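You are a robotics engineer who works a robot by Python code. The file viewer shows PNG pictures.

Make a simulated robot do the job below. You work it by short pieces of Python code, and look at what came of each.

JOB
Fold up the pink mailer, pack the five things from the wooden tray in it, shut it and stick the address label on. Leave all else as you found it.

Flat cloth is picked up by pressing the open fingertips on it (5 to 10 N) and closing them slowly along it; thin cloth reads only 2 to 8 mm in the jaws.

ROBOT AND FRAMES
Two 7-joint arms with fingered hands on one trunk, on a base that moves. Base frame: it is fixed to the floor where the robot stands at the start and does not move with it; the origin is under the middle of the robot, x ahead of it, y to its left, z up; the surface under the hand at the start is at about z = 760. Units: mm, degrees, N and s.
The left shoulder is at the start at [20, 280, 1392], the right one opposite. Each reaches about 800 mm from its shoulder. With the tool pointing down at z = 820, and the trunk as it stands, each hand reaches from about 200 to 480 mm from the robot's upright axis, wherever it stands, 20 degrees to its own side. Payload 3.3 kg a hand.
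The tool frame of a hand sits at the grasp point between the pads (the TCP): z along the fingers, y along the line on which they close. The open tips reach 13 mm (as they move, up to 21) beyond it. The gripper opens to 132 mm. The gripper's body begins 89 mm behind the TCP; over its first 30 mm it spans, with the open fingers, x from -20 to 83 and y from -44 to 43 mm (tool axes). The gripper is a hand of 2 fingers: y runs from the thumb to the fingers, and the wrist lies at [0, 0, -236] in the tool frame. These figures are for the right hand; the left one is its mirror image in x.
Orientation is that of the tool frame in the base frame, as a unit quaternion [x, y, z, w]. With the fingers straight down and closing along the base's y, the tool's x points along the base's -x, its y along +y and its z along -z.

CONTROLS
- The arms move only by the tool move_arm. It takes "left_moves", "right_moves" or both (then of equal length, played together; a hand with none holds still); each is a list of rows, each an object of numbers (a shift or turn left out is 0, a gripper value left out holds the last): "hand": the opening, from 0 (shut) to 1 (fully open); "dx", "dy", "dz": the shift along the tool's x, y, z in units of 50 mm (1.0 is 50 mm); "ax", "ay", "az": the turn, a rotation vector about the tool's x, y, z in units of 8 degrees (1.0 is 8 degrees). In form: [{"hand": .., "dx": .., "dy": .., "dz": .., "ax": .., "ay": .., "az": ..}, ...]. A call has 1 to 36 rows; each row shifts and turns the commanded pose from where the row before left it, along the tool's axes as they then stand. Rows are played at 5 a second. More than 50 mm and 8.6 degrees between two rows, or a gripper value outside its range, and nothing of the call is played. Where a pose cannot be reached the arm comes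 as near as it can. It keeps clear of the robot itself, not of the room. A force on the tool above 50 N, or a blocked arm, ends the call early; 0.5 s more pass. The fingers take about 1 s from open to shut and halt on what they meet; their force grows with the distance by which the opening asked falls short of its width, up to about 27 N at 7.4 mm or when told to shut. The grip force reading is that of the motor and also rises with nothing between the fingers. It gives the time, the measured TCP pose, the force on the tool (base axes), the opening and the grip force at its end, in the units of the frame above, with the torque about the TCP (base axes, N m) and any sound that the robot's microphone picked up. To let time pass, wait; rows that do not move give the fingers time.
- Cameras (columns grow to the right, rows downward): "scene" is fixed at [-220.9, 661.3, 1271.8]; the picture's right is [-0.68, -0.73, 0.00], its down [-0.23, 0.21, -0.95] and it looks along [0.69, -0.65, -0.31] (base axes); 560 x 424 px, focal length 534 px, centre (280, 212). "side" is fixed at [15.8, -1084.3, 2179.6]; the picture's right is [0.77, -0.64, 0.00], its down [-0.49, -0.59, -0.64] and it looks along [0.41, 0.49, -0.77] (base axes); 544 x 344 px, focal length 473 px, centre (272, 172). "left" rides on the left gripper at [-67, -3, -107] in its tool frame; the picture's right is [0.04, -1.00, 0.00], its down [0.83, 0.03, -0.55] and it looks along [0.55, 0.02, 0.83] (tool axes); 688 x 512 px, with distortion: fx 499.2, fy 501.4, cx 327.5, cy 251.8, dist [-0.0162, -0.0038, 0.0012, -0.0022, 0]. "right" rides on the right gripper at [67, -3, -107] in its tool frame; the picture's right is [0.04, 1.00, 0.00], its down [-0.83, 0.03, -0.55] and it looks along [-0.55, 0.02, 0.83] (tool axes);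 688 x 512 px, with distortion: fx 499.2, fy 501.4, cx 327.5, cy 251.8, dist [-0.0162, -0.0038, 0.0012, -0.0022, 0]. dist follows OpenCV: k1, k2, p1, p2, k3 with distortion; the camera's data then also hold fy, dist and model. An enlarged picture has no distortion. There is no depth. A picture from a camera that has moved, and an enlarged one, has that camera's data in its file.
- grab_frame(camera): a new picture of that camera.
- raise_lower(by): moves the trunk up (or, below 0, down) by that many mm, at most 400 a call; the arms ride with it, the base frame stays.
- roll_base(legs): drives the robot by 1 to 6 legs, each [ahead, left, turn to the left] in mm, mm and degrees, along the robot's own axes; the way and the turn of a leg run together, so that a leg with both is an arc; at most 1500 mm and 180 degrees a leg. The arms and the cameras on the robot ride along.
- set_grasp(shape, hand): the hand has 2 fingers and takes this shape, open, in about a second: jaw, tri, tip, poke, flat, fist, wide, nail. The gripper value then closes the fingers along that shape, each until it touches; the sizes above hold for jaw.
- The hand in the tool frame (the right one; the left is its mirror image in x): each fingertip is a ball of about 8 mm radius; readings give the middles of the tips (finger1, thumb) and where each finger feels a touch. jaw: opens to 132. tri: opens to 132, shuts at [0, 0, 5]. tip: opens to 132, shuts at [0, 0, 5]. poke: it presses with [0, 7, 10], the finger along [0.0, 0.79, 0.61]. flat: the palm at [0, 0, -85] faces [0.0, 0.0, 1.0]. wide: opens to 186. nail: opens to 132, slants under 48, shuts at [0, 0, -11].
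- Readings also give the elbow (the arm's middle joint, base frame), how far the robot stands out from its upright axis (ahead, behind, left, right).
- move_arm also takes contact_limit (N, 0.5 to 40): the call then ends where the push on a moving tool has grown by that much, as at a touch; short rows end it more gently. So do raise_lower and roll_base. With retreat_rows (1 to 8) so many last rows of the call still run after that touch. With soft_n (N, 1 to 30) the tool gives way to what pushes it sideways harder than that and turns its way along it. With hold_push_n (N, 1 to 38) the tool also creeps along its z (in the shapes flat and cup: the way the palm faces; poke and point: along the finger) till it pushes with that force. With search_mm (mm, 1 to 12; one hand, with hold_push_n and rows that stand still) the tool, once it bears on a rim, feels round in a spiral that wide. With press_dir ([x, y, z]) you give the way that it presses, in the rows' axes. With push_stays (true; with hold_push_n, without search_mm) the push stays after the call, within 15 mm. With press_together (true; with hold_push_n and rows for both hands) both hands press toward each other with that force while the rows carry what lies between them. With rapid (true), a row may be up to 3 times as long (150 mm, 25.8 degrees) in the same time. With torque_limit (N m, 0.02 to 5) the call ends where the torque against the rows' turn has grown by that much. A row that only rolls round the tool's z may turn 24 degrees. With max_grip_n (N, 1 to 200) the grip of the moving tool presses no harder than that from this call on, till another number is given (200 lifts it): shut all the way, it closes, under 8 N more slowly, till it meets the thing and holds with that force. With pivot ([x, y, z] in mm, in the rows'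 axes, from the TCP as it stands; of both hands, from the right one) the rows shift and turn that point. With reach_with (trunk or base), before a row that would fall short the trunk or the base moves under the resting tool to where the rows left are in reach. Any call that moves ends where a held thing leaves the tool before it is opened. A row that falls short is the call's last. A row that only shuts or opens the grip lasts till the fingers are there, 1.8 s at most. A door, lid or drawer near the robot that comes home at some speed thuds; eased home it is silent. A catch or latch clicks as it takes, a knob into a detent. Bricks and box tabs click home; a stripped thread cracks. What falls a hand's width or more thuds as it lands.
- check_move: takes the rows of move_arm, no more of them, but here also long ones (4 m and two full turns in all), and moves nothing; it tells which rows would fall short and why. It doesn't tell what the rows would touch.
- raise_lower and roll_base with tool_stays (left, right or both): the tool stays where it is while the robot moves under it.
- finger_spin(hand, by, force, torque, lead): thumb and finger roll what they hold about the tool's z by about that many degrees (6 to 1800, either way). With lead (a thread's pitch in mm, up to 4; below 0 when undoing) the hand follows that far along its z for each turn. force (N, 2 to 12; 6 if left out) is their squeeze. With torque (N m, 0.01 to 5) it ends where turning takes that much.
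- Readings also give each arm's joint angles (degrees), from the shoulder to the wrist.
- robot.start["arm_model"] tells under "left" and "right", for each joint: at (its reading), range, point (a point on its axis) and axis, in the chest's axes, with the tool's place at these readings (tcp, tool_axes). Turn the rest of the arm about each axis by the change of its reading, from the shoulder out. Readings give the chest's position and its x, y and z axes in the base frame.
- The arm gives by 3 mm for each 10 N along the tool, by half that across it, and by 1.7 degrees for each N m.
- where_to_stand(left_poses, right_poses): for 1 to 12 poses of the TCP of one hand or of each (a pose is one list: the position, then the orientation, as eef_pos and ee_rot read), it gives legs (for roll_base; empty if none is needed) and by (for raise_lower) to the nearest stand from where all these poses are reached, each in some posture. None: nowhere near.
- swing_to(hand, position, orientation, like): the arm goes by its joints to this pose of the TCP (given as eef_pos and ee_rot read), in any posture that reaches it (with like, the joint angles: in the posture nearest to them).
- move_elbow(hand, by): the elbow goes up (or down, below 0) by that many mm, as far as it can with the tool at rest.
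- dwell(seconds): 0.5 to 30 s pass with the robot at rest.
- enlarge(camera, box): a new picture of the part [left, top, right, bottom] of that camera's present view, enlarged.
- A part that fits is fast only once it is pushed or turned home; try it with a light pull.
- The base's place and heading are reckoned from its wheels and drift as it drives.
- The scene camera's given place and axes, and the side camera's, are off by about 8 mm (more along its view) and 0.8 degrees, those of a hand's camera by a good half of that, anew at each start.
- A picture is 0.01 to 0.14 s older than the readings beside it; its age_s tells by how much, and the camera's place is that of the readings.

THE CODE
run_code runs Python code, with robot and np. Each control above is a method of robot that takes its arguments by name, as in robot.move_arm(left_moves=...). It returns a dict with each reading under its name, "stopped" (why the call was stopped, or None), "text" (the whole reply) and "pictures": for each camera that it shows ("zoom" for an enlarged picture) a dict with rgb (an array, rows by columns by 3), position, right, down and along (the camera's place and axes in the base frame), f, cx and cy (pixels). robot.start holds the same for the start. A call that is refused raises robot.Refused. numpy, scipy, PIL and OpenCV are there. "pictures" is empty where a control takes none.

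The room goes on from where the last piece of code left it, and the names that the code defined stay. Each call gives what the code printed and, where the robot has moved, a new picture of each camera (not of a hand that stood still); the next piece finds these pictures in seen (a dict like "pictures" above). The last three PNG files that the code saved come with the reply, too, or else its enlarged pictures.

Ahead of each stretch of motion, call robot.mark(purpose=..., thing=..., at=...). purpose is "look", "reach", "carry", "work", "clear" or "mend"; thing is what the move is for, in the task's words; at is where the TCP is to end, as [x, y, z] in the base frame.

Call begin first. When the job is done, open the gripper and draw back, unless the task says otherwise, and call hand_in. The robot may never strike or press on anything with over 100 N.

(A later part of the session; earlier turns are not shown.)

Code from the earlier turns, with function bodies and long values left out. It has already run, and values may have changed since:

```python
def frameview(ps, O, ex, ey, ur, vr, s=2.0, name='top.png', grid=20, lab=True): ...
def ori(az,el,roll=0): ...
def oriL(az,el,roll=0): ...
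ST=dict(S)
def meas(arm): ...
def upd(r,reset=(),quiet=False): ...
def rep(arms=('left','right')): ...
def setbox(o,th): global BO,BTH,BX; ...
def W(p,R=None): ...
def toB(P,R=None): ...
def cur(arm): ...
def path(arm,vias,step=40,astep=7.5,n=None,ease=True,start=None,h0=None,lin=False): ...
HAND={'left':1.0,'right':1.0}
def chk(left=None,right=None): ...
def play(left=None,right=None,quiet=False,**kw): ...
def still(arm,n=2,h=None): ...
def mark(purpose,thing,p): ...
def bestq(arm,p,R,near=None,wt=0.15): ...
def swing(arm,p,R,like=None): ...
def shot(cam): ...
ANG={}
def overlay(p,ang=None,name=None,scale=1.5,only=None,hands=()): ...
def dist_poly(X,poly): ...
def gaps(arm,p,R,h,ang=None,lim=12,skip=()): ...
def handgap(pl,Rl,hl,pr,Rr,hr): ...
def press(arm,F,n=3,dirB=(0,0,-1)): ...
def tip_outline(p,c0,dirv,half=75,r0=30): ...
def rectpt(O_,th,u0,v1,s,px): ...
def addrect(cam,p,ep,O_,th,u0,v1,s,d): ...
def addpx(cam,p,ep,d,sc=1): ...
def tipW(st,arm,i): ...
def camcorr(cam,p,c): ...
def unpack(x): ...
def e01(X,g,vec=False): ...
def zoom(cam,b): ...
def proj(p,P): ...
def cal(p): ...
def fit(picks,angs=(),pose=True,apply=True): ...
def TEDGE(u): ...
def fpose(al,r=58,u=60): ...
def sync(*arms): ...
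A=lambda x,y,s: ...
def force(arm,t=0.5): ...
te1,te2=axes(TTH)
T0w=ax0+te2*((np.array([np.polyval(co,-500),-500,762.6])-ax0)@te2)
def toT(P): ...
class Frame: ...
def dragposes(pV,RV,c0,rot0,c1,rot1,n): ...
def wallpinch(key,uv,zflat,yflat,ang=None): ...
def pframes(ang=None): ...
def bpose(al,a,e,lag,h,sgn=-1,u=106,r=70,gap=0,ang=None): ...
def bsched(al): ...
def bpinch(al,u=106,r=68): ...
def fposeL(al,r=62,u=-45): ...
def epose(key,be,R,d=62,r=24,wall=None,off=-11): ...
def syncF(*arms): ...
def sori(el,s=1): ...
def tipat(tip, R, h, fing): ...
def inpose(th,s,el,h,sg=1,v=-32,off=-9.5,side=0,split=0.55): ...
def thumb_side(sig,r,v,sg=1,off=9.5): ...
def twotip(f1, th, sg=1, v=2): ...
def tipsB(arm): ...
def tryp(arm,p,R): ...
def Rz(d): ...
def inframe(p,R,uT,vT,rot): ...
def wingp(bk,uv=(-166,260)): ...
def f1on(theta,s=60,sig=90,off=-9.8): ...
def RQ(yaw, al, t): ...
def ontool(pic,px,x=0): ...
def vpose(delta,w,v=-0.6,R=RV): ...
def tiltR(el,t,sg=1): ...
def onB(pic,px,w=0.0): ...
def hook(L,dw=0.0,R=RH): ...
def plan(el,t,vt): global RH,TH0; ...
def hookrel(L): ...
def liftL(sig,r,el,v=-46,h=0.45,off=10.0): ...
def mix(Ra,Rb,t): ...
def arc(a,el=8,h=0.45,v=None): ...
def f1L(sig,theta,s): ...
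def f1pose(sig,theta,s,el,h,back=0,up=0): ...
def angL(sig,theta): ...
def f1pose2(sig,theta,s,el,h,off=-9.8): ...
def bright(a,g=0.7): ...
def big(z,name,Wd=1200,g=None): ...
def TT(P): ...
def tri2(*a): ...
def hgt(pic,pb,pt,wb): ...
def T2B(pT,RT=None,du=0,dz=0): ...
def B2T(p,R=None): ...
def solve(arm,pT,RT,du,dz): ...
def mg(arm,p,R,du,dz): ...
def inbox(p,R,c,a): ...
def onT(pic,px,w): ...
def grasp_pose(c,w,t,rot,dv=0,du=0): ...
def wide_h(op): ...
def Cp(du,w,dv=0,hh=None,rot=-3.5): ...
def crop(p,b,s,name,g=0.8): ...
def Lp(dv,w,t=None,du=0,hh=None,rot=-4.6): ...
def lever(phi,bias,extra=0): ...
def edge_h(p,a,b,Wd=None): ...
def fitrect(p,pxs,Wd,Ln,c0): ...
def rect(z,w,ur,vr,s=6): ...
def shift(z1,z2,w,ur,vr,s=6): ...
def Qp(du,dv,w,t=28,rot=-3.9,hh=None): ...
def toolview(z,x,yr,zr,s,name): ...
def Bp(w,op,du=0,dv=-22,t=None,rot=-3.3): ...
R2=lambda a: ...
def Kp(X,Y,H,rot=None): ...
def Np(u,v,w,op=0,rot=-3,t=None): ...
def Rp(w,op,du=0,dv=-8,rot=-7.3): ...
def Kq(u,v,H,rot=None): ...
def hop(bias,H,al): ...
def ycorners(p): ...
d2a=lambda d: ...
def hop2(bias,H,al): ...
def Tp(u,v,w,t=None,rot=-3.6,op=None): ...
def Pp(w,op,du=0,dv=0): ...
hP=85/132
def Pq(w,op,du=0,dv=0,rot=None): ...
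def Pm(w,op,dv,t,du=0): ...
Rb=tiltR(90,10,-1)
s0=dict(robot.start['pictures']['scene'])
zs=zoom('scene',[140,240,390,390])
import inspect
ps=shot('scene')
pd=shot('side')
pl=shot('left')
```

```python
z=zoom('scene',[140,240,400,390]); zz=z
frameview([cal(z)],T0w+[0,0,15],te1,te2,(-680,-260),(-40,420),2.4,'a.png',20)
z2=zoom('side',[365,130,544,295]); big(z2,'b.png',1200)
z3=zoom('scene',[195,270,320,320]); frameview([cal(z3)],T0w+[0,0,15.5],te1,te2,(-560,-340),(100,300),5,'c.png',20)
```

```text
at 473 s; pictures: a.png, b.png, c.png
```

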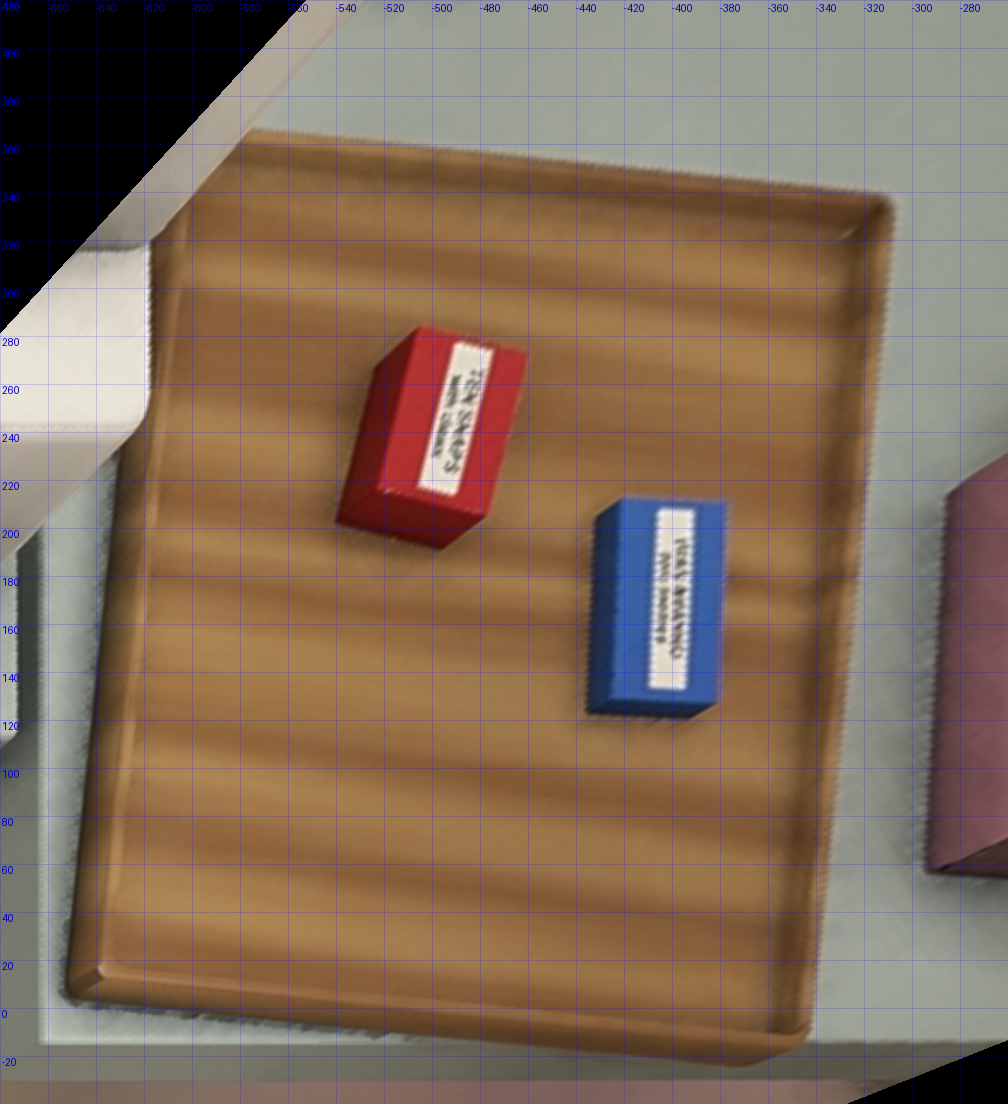

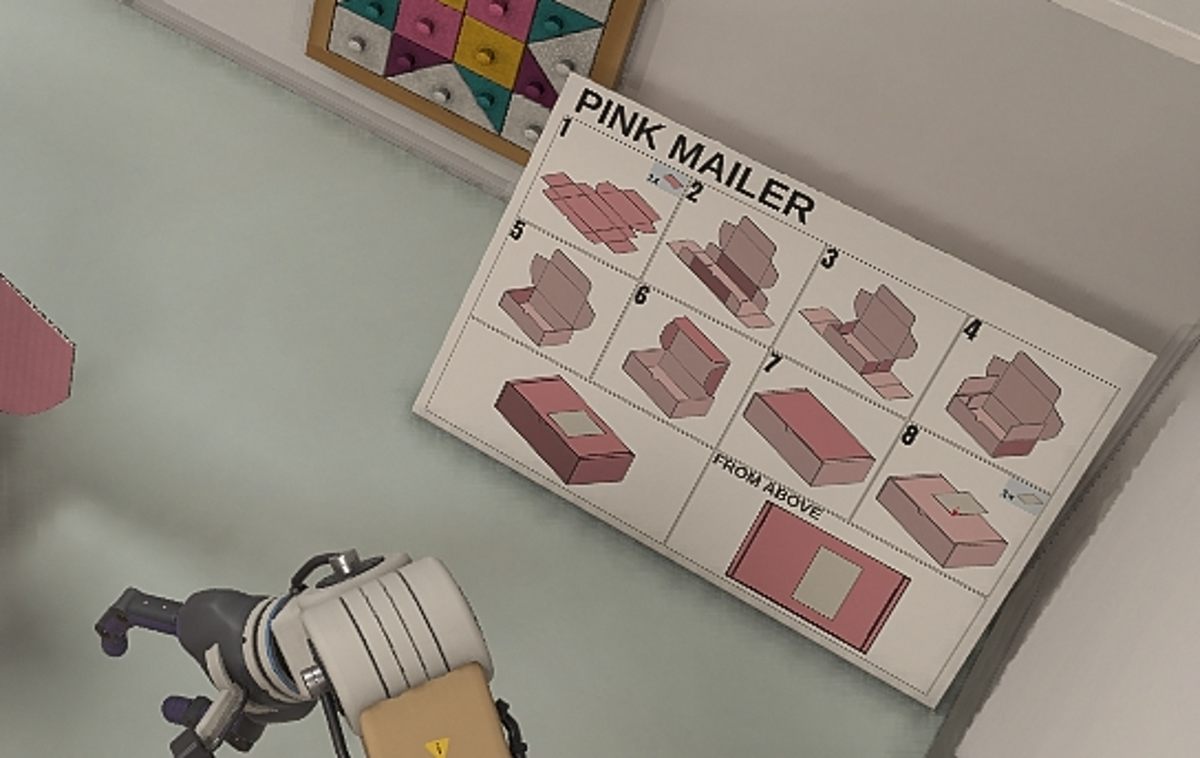

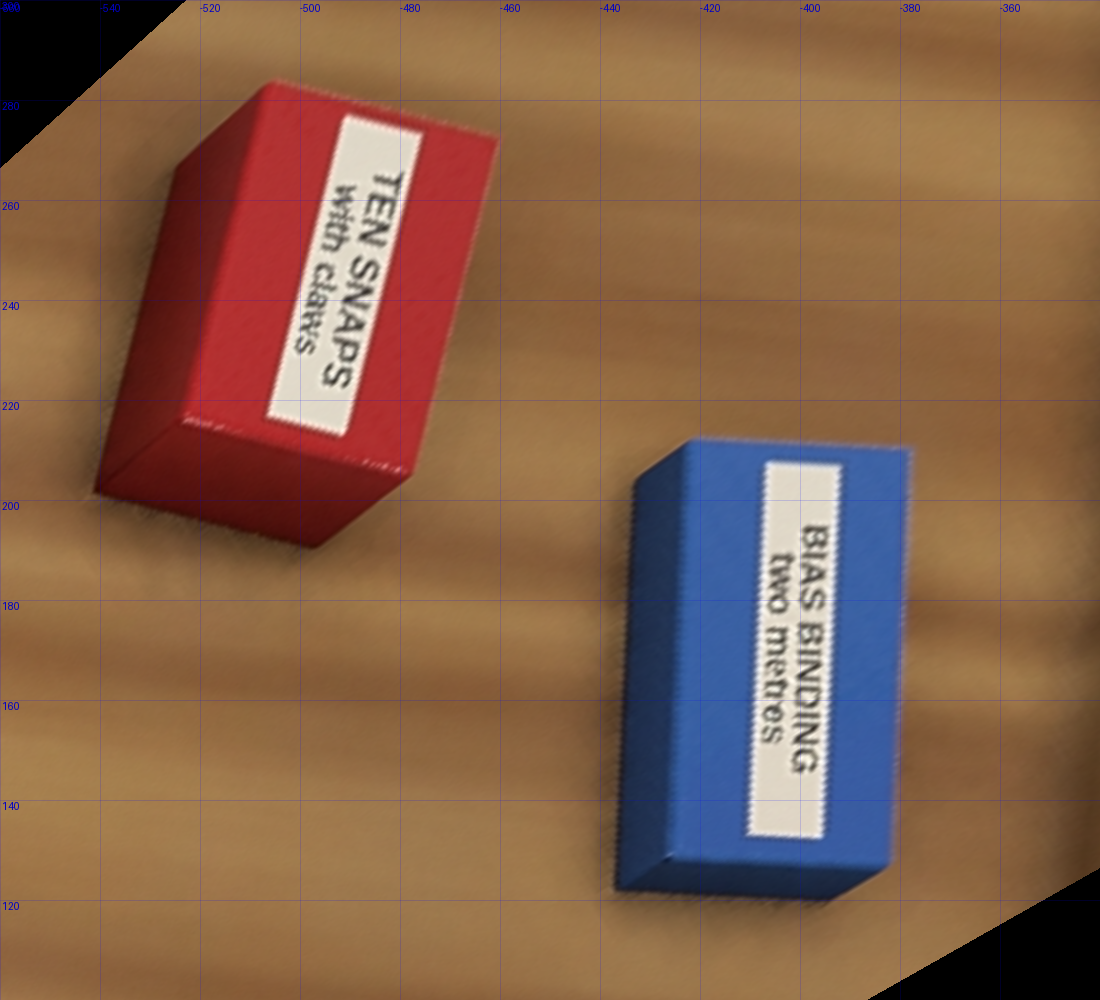

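```python
p0,R0=cur('left')
h1=112/132; h54=54/132
G=lambda u,v,w,t,rot,op: grasp_pose([u,v],w,t,rot)+(op/132.,)
pa=G(-417,324,21,27,0,54); pe=G(-438,362,19.5,27,0,54)
print(pa[0],pe[0])
rel=[(p0,R0,h1)]
via=[(p0+[0,0,14],R0,h1),(p0+[-4,-4,70],R0,100/132),(np.array([-60,-8,122.]),tiltR(90,14,-1),75/132),(np.array([-170,-9,122.]),tiltR(90,18,-1),h54),(np.array([-275,15,108.]),tiltR(90,22,-1),h54),(pa[0]+[-2,-55,50],pa[1],h54),(pa[0]+[0,-4,14],pa[1],h54)]
rows=path('left',via,step=42,h0=h1)
print(len(rows))
for r_ in rows: print(r_[0].round(0),round(r_[2]*132),gaps('left',*r_,lim=25))
print(chk(left=rows+[pa]+path('left',[pe],start=pa[:2],step=10,h0=h54)))
```

```text
[-294.71457833  167.45692539   21.        ] [-317.27810785  204.54987802   19.5       ]
14
[ 2.  4. 57.] 110 {}
[-1.  1. 99.] 101 {}
[-28.  -5. 117.] 86 {}
[-71.  -8. 122.] 73 {}
[-111.   -9.  122.] 65 {}
[-151.   -9.  122.] 58 {}
[-192.   -8.  121.] 54 {}
[-238.   -0.  117.] 54 {}
[-272.   12.  110.] 54 {}
[-285.   36.  100.] 54 {}
[-294.   77.   86.] 54 {}
[-297.  117.   69.] 54 {}
[-296.  149.   47.] 54 {}
[-295.  163.   35.] 54 {'table': (24.2, 't2.5')}
left_moves 21 every row is in reach
left fingertips at the last pose, as now bent (base frame): [[665.0, 9.0, 775.0], [637.0, 122.0, 776.0]]
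None
at 473 s; pictures: scene, side
```

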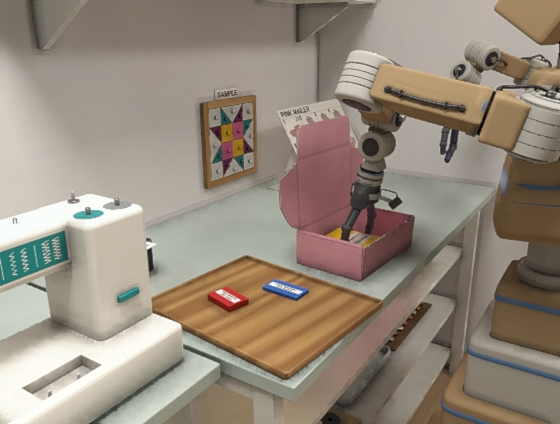

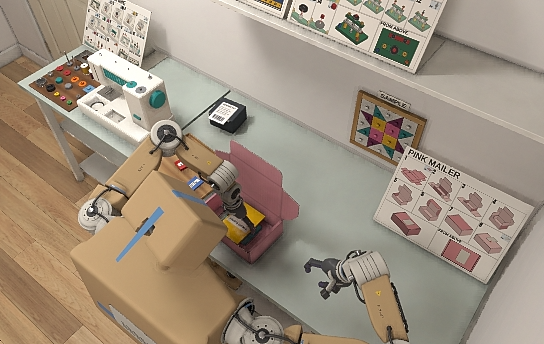

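```python
mark('clear','sewing pattern',p0+[0,0,70])
r=play(left=[(p0,R0,h1)])
r=play(left=rows[:2])
mark('mend','wooden tray',pa[0])
r=play(left=rows[2:]+[(pa[0]+[0,-1,4],pa[1],h54)])
print(r['stopped']); rep(['left']); print([TT(W(t)) for t in tipsB('left')])
pl=shot('left'); frameview([cal(pl)],T0w+[0,0,13],te1,te2,(-520,-290),(230,420),4,'a.png',20)
```

```text
left joints allow a turn about the tool's z of: [270.0, -90.0]
left joints allow a turn about the tool's z of: [270.0, -80.0]
left joints allow a turn about the tool's z of: [210.0, -160.0]
None
left t 478.3 box [-295.1  163.9   25.5] cmd-meas [ 0.3  2.6 -0.5] ang 0.4 F [-0.5  0.7 -0.8] w 53.8 g 0.0 q [ 101   43 -122   72  -43    0   32]
[array([-383.7,  323.7,   22.4]), array([-452.3,  321.9,   21.6])]
at 478 s; pictures: scene, left, side, a.png
```

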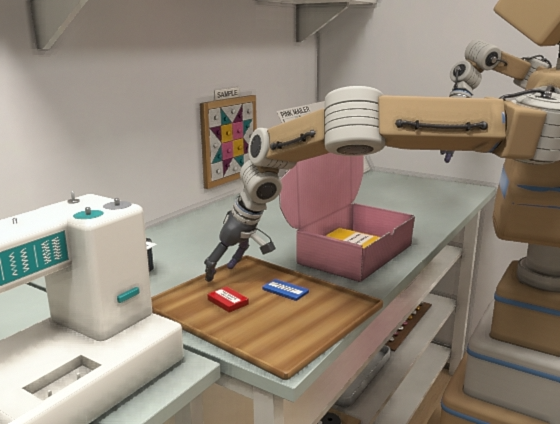

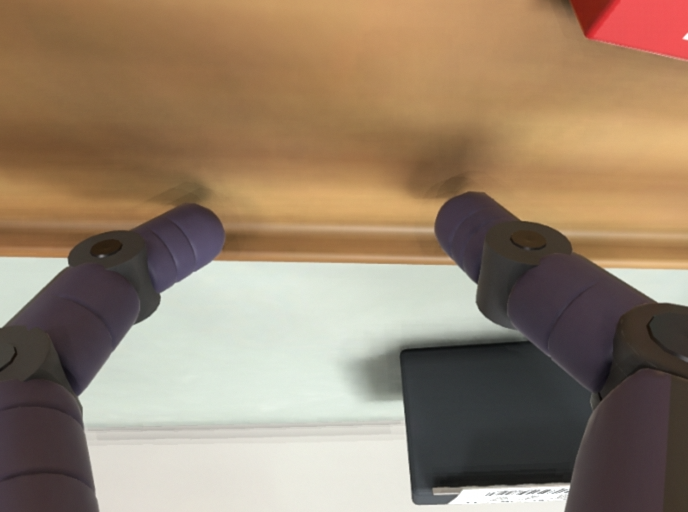

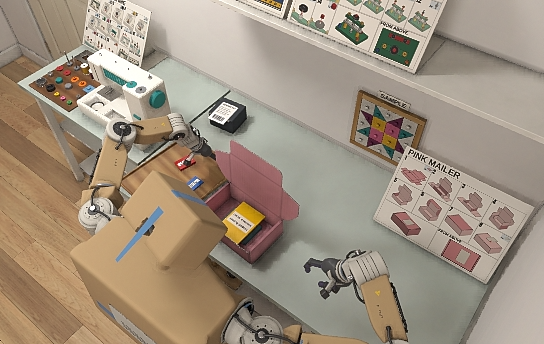

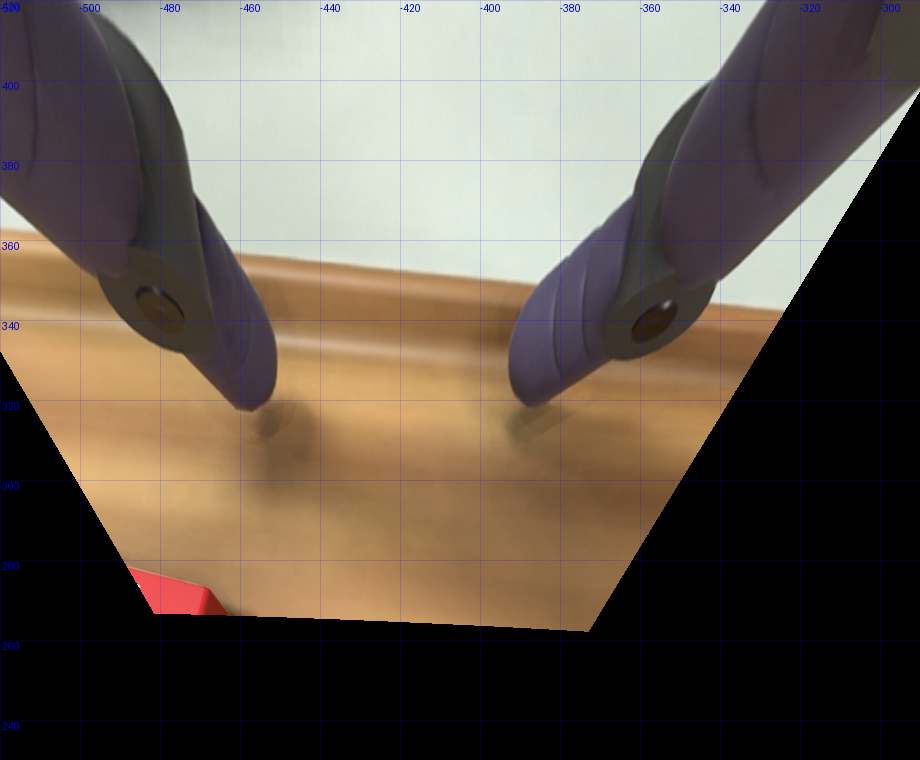

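```python
pa=G(-417,329,19,27,0,54); pe=G(-438,365,19,27,0,54)
mark('mend','wooden tray',pe[0])
rows=[pa]+path('left',[pe],start=pa[:2],n=5,h0=h54,lin=True,ease=False)
r=play(left=rows,contact_limit=9)
print(r['stopped']); rep(['left']); print([TT(W(t)) for t in tipsB('left')])
z=zoom('scene',[140,240,400,390]); frameview([cal(z)],T0w+[0,0,15],te1,te2,(-680,-260),(-40,420),2.4,'a.png',20)
```

```text
left joints allow a turn about the tool's z of: [210.0, -360.0]
None
left t 480.8 box [-316.1  204.9   19.6] cmd-meas [-1.3  2.6 -0.6] ang 0.6 F [ 1.2 -2.7  3.3] w 55.7 g 0.0 q [  96   33 -123   47  -41   13   26]
[array([-400.5,  364. ,   15.5]), array([-471.6,  363.9,   15.5])]
at 481 s; pictures: scene, left, side, a.png
```

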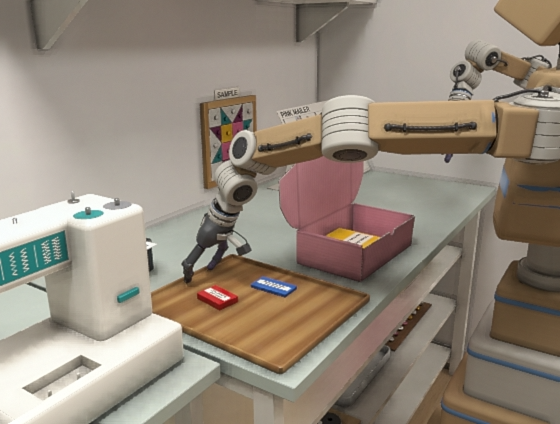

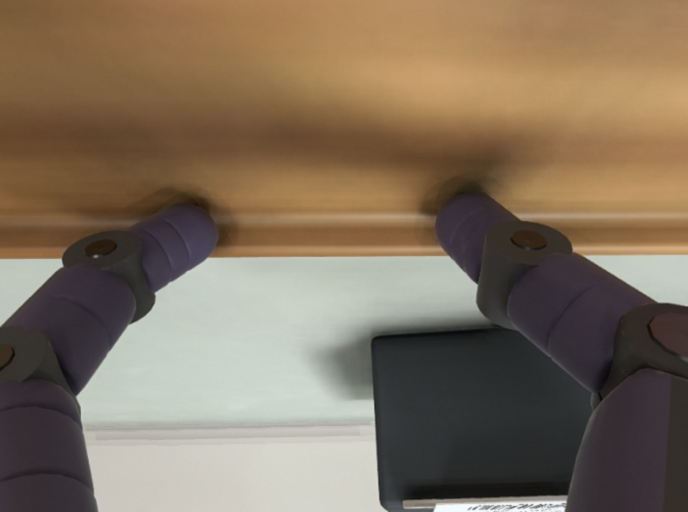

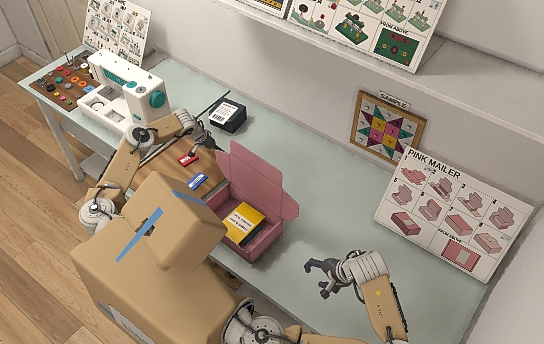

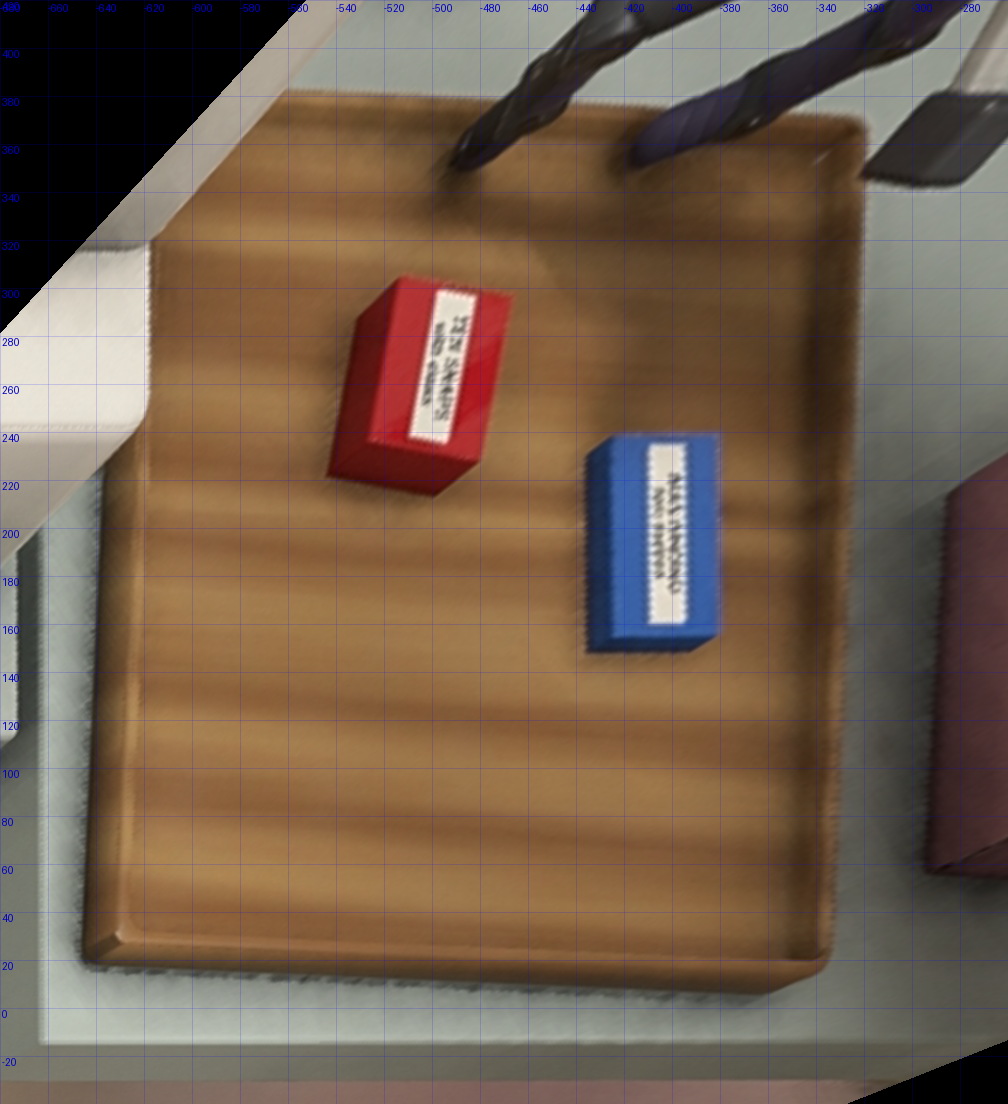

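```python
sync('left')
cR=np.array([-497.5,263.5]); rotR=-10.8; tR=15
pg=G(cR[0],cR[1],19.3,tR,rotR,58)
mark('reach','pack of snaps',pg[0])
p0,R0=cur('left')
via=[G(-441,352,33,25,-2,58),G(-478,295,46,18,-8,58),G(cR[0],cR[1]+1,38,tR,rotR,58)]
rows=path('left',via,step=26)
print(len(rows)); 
r=play(left=rows)
print(r['stopped']); rep(['left']); print([TT(W(t)) for t in tipsB('left')])
pl=shot('left'); frameview([cal(pl)],T0w+[0,0,15.5],te1,te2,(-570,-420),(200,340),6,'a.png',10)
```

```text
6
left joints allow a turn about the tool's z of: [190.0, -190.0]
None
left t 482.5 box [-372.2  104.2   34.2] cmd-meas [-0.5  0.4  3.8] ang 0.5 F [-0.3 -1.2 -0.7] w 57.3 g 0.1 q [ 105   47 -125   59  -55   19    7]
[array([-461.3,  258.3,   29.4]), array([-533.1,  271.3,   30.4])]
at 482 s; pictures: scene, left, side, a.png
```

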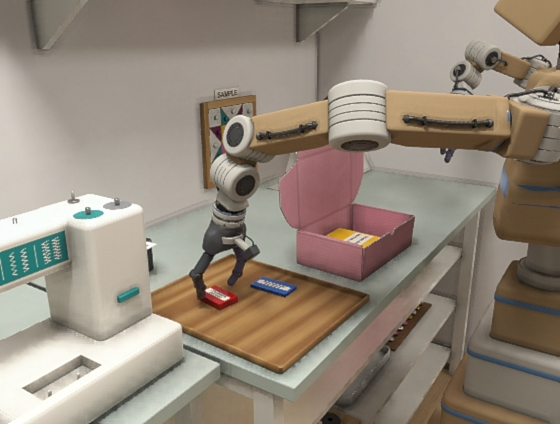

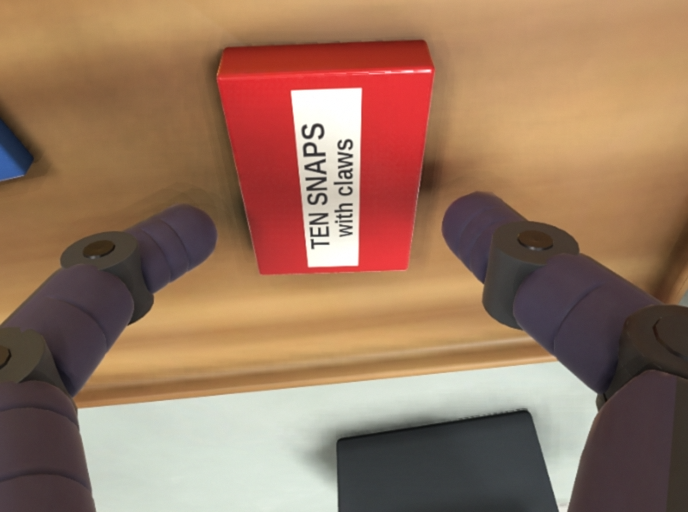

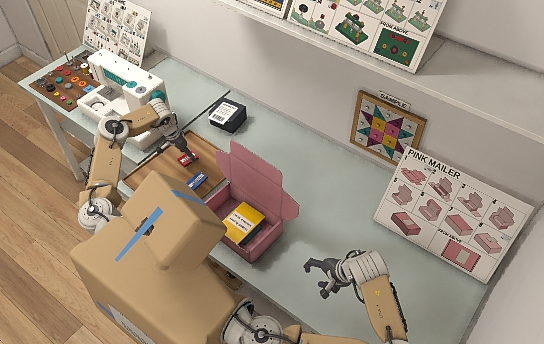

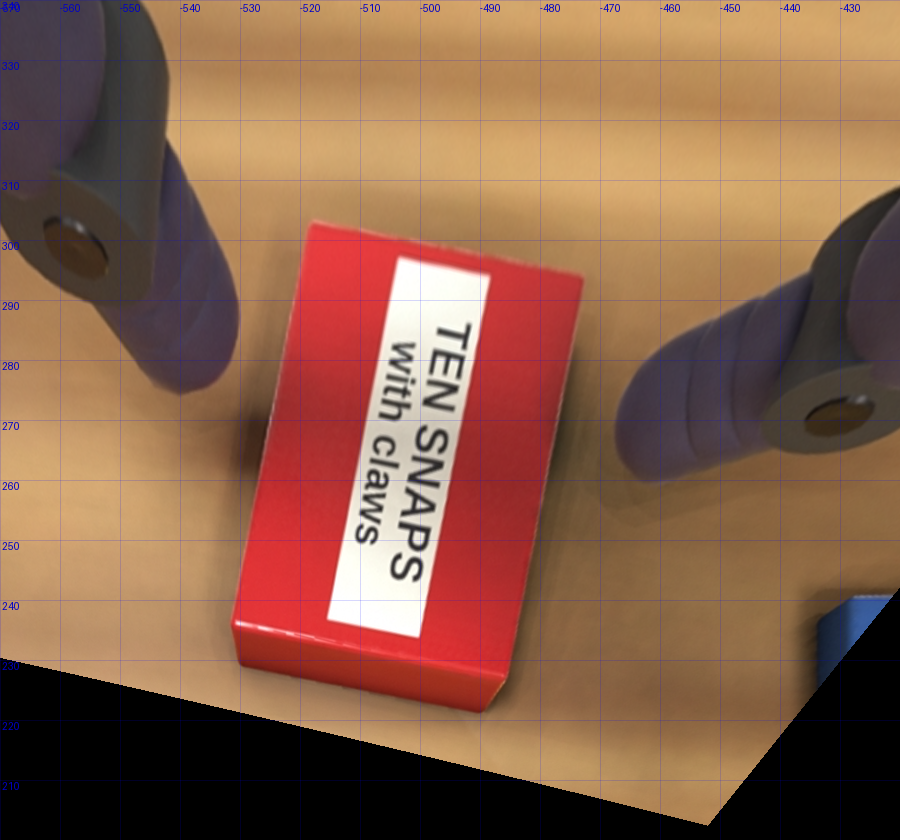

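```python
cR=np.array([-498.5,264.0])
pg=G(cR[0],cR[1],21,tR,rotR,58)
mark('reach','pack of snaps',pg[0])
r=play(left=[G(cR[0],cR[1],28,tR,rotR,58),pg],contact_limit=3)
print(r['stopped']); rep(['left']); print([TT(W(t)) for t in tipsB('left')])
```

```text
STOPPED: stopped in row 2 (left hand): the force on the tool changed by as much as was asked; the commanded pose now lies on the row's line, as far along as the tool got
left joints allow a turn about the tool's z of: [190.0, -190.0]|stopped in row 2 (left hand): the force on the tool changed by as much as was asked; the commanded pose now lies on the row's line, as far along as the tool got
stopped in row 2 (left hand): the force on the tool changed by as much as was asked; the commanded pose now lies on the row's line, as far along as the tool got
left t 484.1 box [-373.8  103.4   17.9] cmd-meas [0. 0. 0.] ang 0.0 F [ 0.2 -0.2  1.5] w 58.0 g 0.0 q [ 102   46 -125   58  -53   18    7]
[array([-461.7,  258.6,   12.8]), array([-534.6,  270.6,   14.1])]
at 484 s; pictures: scene, left, side
```

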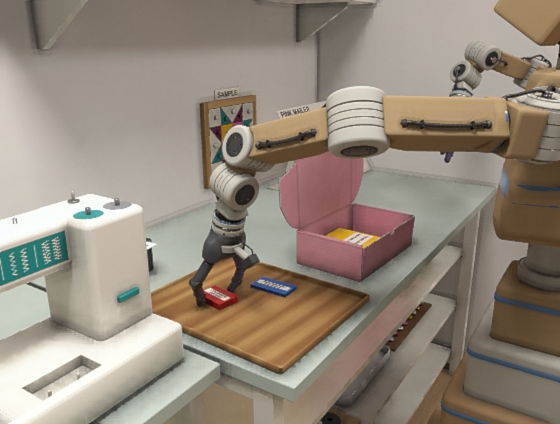

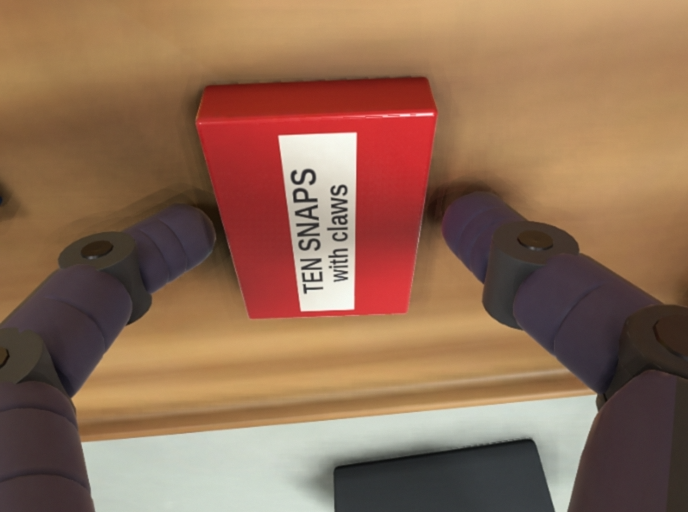

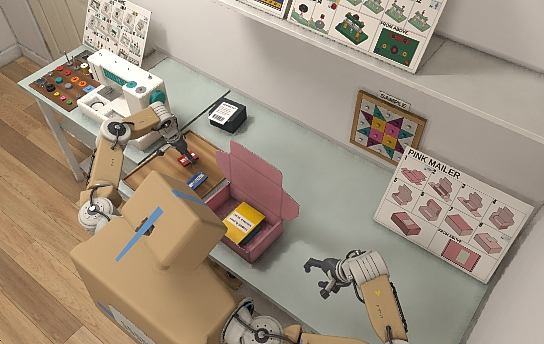

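```python
p0,R0=cur('left'); hR=28/132
mark('reach','pack of snaps',p0)
r=play(left=[(p0+[0,0,0.5],R0,hR)]*3,max_grip_n=12)
print(r['stopped']); rep(['left']); print([TT(W(t)) for t in tipsB('left')])
wR=meas('left')
print(wR[0])
```

```text
left joints allow a turn about the tool's z of: [190.0, -190.0]
None
left t 485.2 box [-375.9  104.6   18.4] cmd-meas [ 2.1 -1.2  0. ] ang 0.0 F [-0.3  1.  -0.4] w 43.5 g 12.0 q [ 102   46 -125   58  -53   18    7]
[array([-470.8,  260.6,   12.9]), array([-529. ,  271.5,   15.3])]
[542.2 102.6 781. ]
at 485 s; pictures: scene, left, side
```

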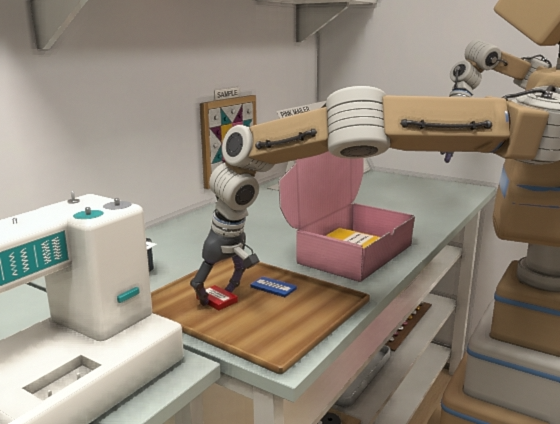

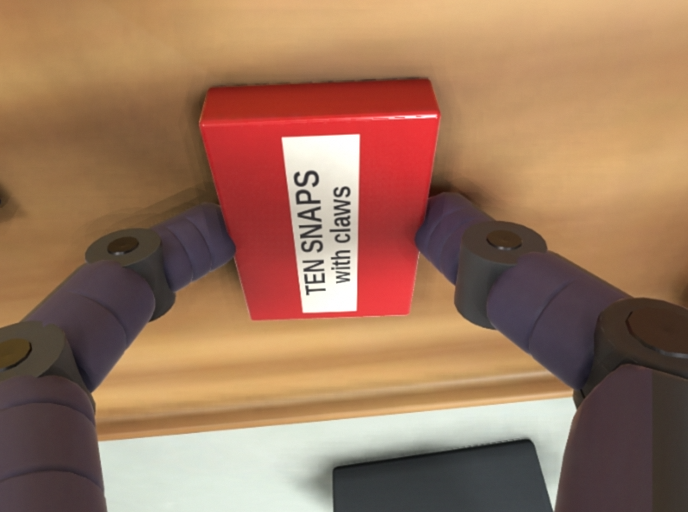

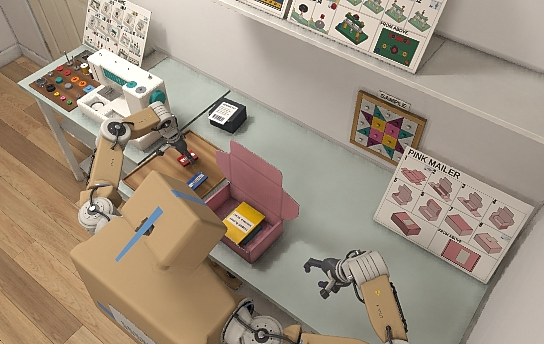

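```python
p0,R0=cur('left'); Rr_=tiltR(90,tR,-1)
pe=np.array([-22,37,43.])
via=[(p0+[2,-2,18],R0,hR),(p0+[35,-40,62],mix(R0,Rr_,.4),hR),(np.array([-255,5,116.]),Rr_,hR),(np.array([-150,-5,120.]),Rr_,hR),(np.array([-60,8,118.]),Rr_,hR),(pe+[-4,-6,45],Rr_,hR),(pe+[0,0,11],Rr_,hR)]
rows=path('left',via,step=36)
for r_ in rows: print(r_[0].round(0),gaps('left',*r_,lim=25))
chk(left=rows)
mark('carry','pack of snaps',pe)
r=play(left=rows)
print(r['stopped']); rep(['left'])
pl=shot('left'); frameview([cal(pl)],BO+[0,0,29],BX[:,0],BX[:,1],(-120,120),(-80,100),4,'a.png',20)
```

```text
[-371.  101.   38.] {}
[-358.   84.   63.] {}
[-337.   62.   82.] {}
[-314.   40.   97.] {}
[-287.   19.  109.] {}
[-258.    6.  116.] {}
[-227.    1.  118.] {}
[-193.   -3.  119.] {}
[-158.   -5.  120.] {}
[-123.   -4.  120.] {}
[-88.   1. 119.] {}
[-58.   9. 118.] {}
[-32.  25.  99.] {}
[-23.  35.  71.] {}
[-22.  37.  54.] {}
left_moves 15 every row is in reach
left fingertips at the last pose, as now bent (base frame): [[550.0, -286.0, 812.0], [539.0, -228.0, 813.0]]
left joints allow a turn about the tool's z of: [270.0, -90.0]
None
left t 488.7 box [-21.3  35.5  52.2] cmd-meas [-0.7  1.5  1.8] ang 0.3 F [-0.5  0.1 -0.6] w 43.1 g 12.0 q [ 109   14 -114  102  -66   -4   84]
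at 489 s; pictures: scene, left, side, a.png
```

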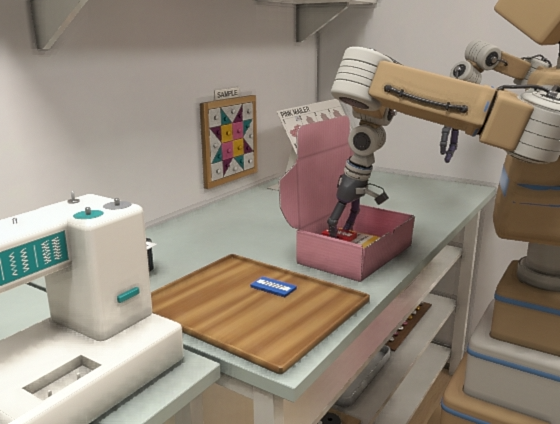

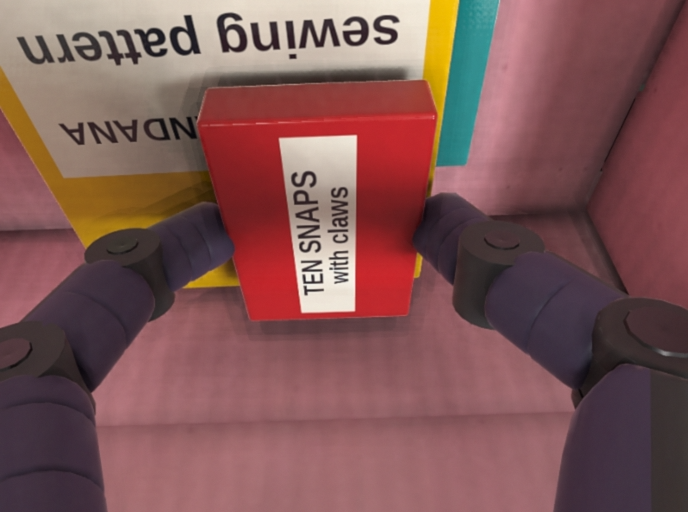

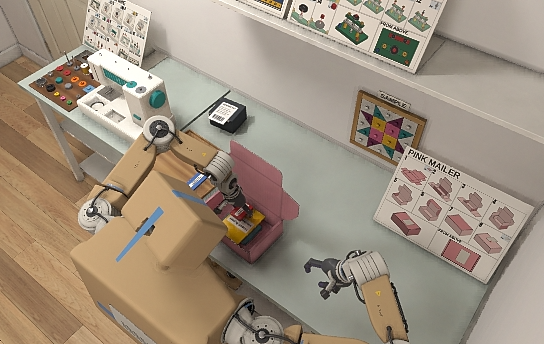

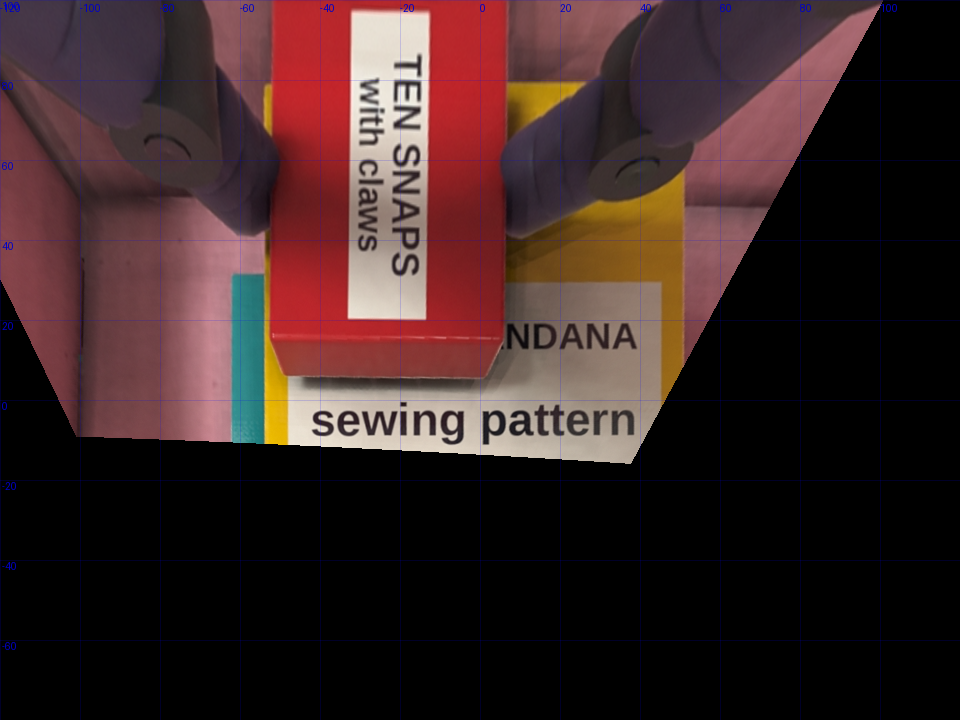

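```python
pe=np.array([-23,30,42.])
mark('carry','pack of snaps',pe)
r=play(left=[(pe+[0,1,6],Rr_,hR),(pe,Rr_,hR),(pe-[0,0,2],Rr_,hR)],contact_limit=2)
print(r['stopped']); rep(['left'])
z=zoom('scene',[215,255,335,315]); frameview([cal(z)],T0w+[0,0,11.2],te1,te2,(-480,-320),(120,280),6,'a.png',10)
```

```text
STOPPED: stopped in row 3 (left hand): the force on the tool changed by as much as was asked; the commanded pose now lies on the row's line, as far along as the tool got
left joints allow a turn about the tool's z of: [270.0, -90.0]|stopped in row 3 (left hand): the force on the tool changed by as much as was asked; the commanded pose now lies on the row's line, as far along as the tool got
stopped in row 3 (left hand): the force on the tool changed by as much as was asked; the commanded pose now lies on the row's line, as far along as the tool got
left t 489.9 box [-22.5  29.8  47.4] cmd-meas [0. 0. 0.] ang 0.0 F [-0.9  0.6  0.4] w 42.9 g 11.5 q [ 108   15 -114  104  -66   -6   85]
at 490 s; pictures: scene, left, side, a.png
```

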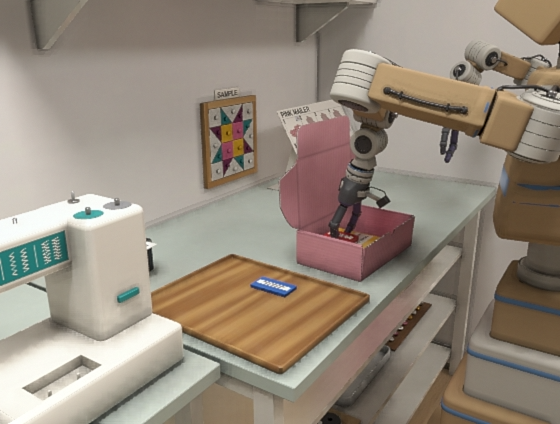

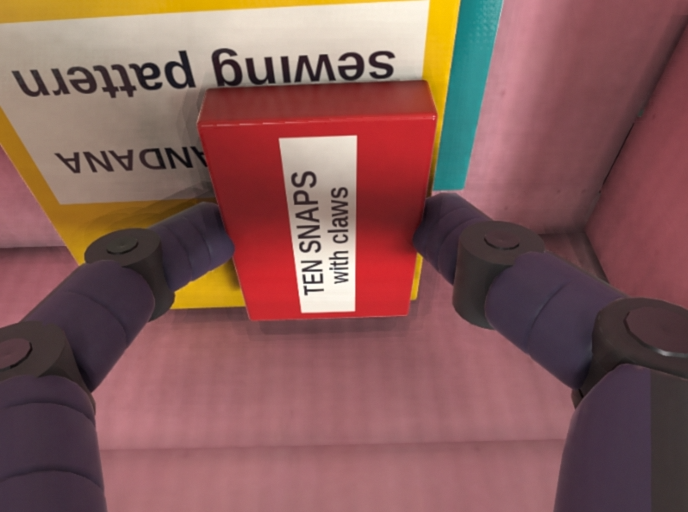

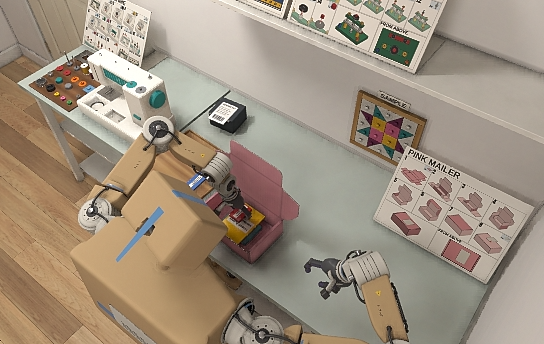

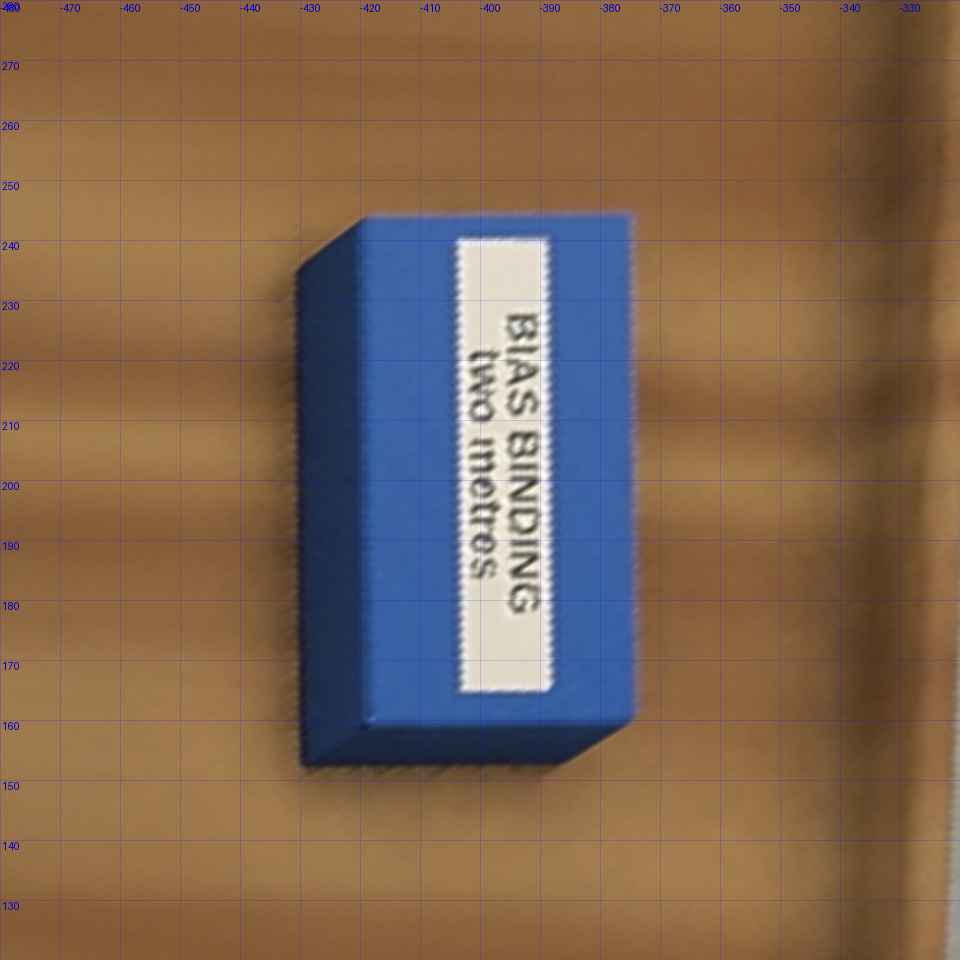

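```python
pl2=shot('left')
z=zoom('left',[150,40,490,200]); big(z,'a.png',1200)
z=zoom('scene',[310,205,400,265]); big(z,'b.png',1200)
shift(cal(pl),cal(pl2),29,(-20,0),(-20,0)) if False else None
import inspect; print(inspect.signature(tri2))
for nm,a,b in [('patt BR',(421,278),(418,299)),('label BL',(63,178),(59,203)),('cotton',(466,165),(463,189))]:
    print(nm,tri2(cal(pl),a,cal(pl2),b))
print(ST['text'][:1500])
```

```text
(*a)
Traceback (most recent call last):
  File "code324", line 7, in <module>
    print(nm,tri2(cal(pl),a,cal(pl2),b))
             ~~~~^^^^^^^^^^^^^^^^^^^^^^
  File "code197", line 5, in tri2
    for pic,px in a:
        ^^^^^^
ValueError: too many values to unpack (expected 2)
at 490 s; pictures: a.png, b.png
```

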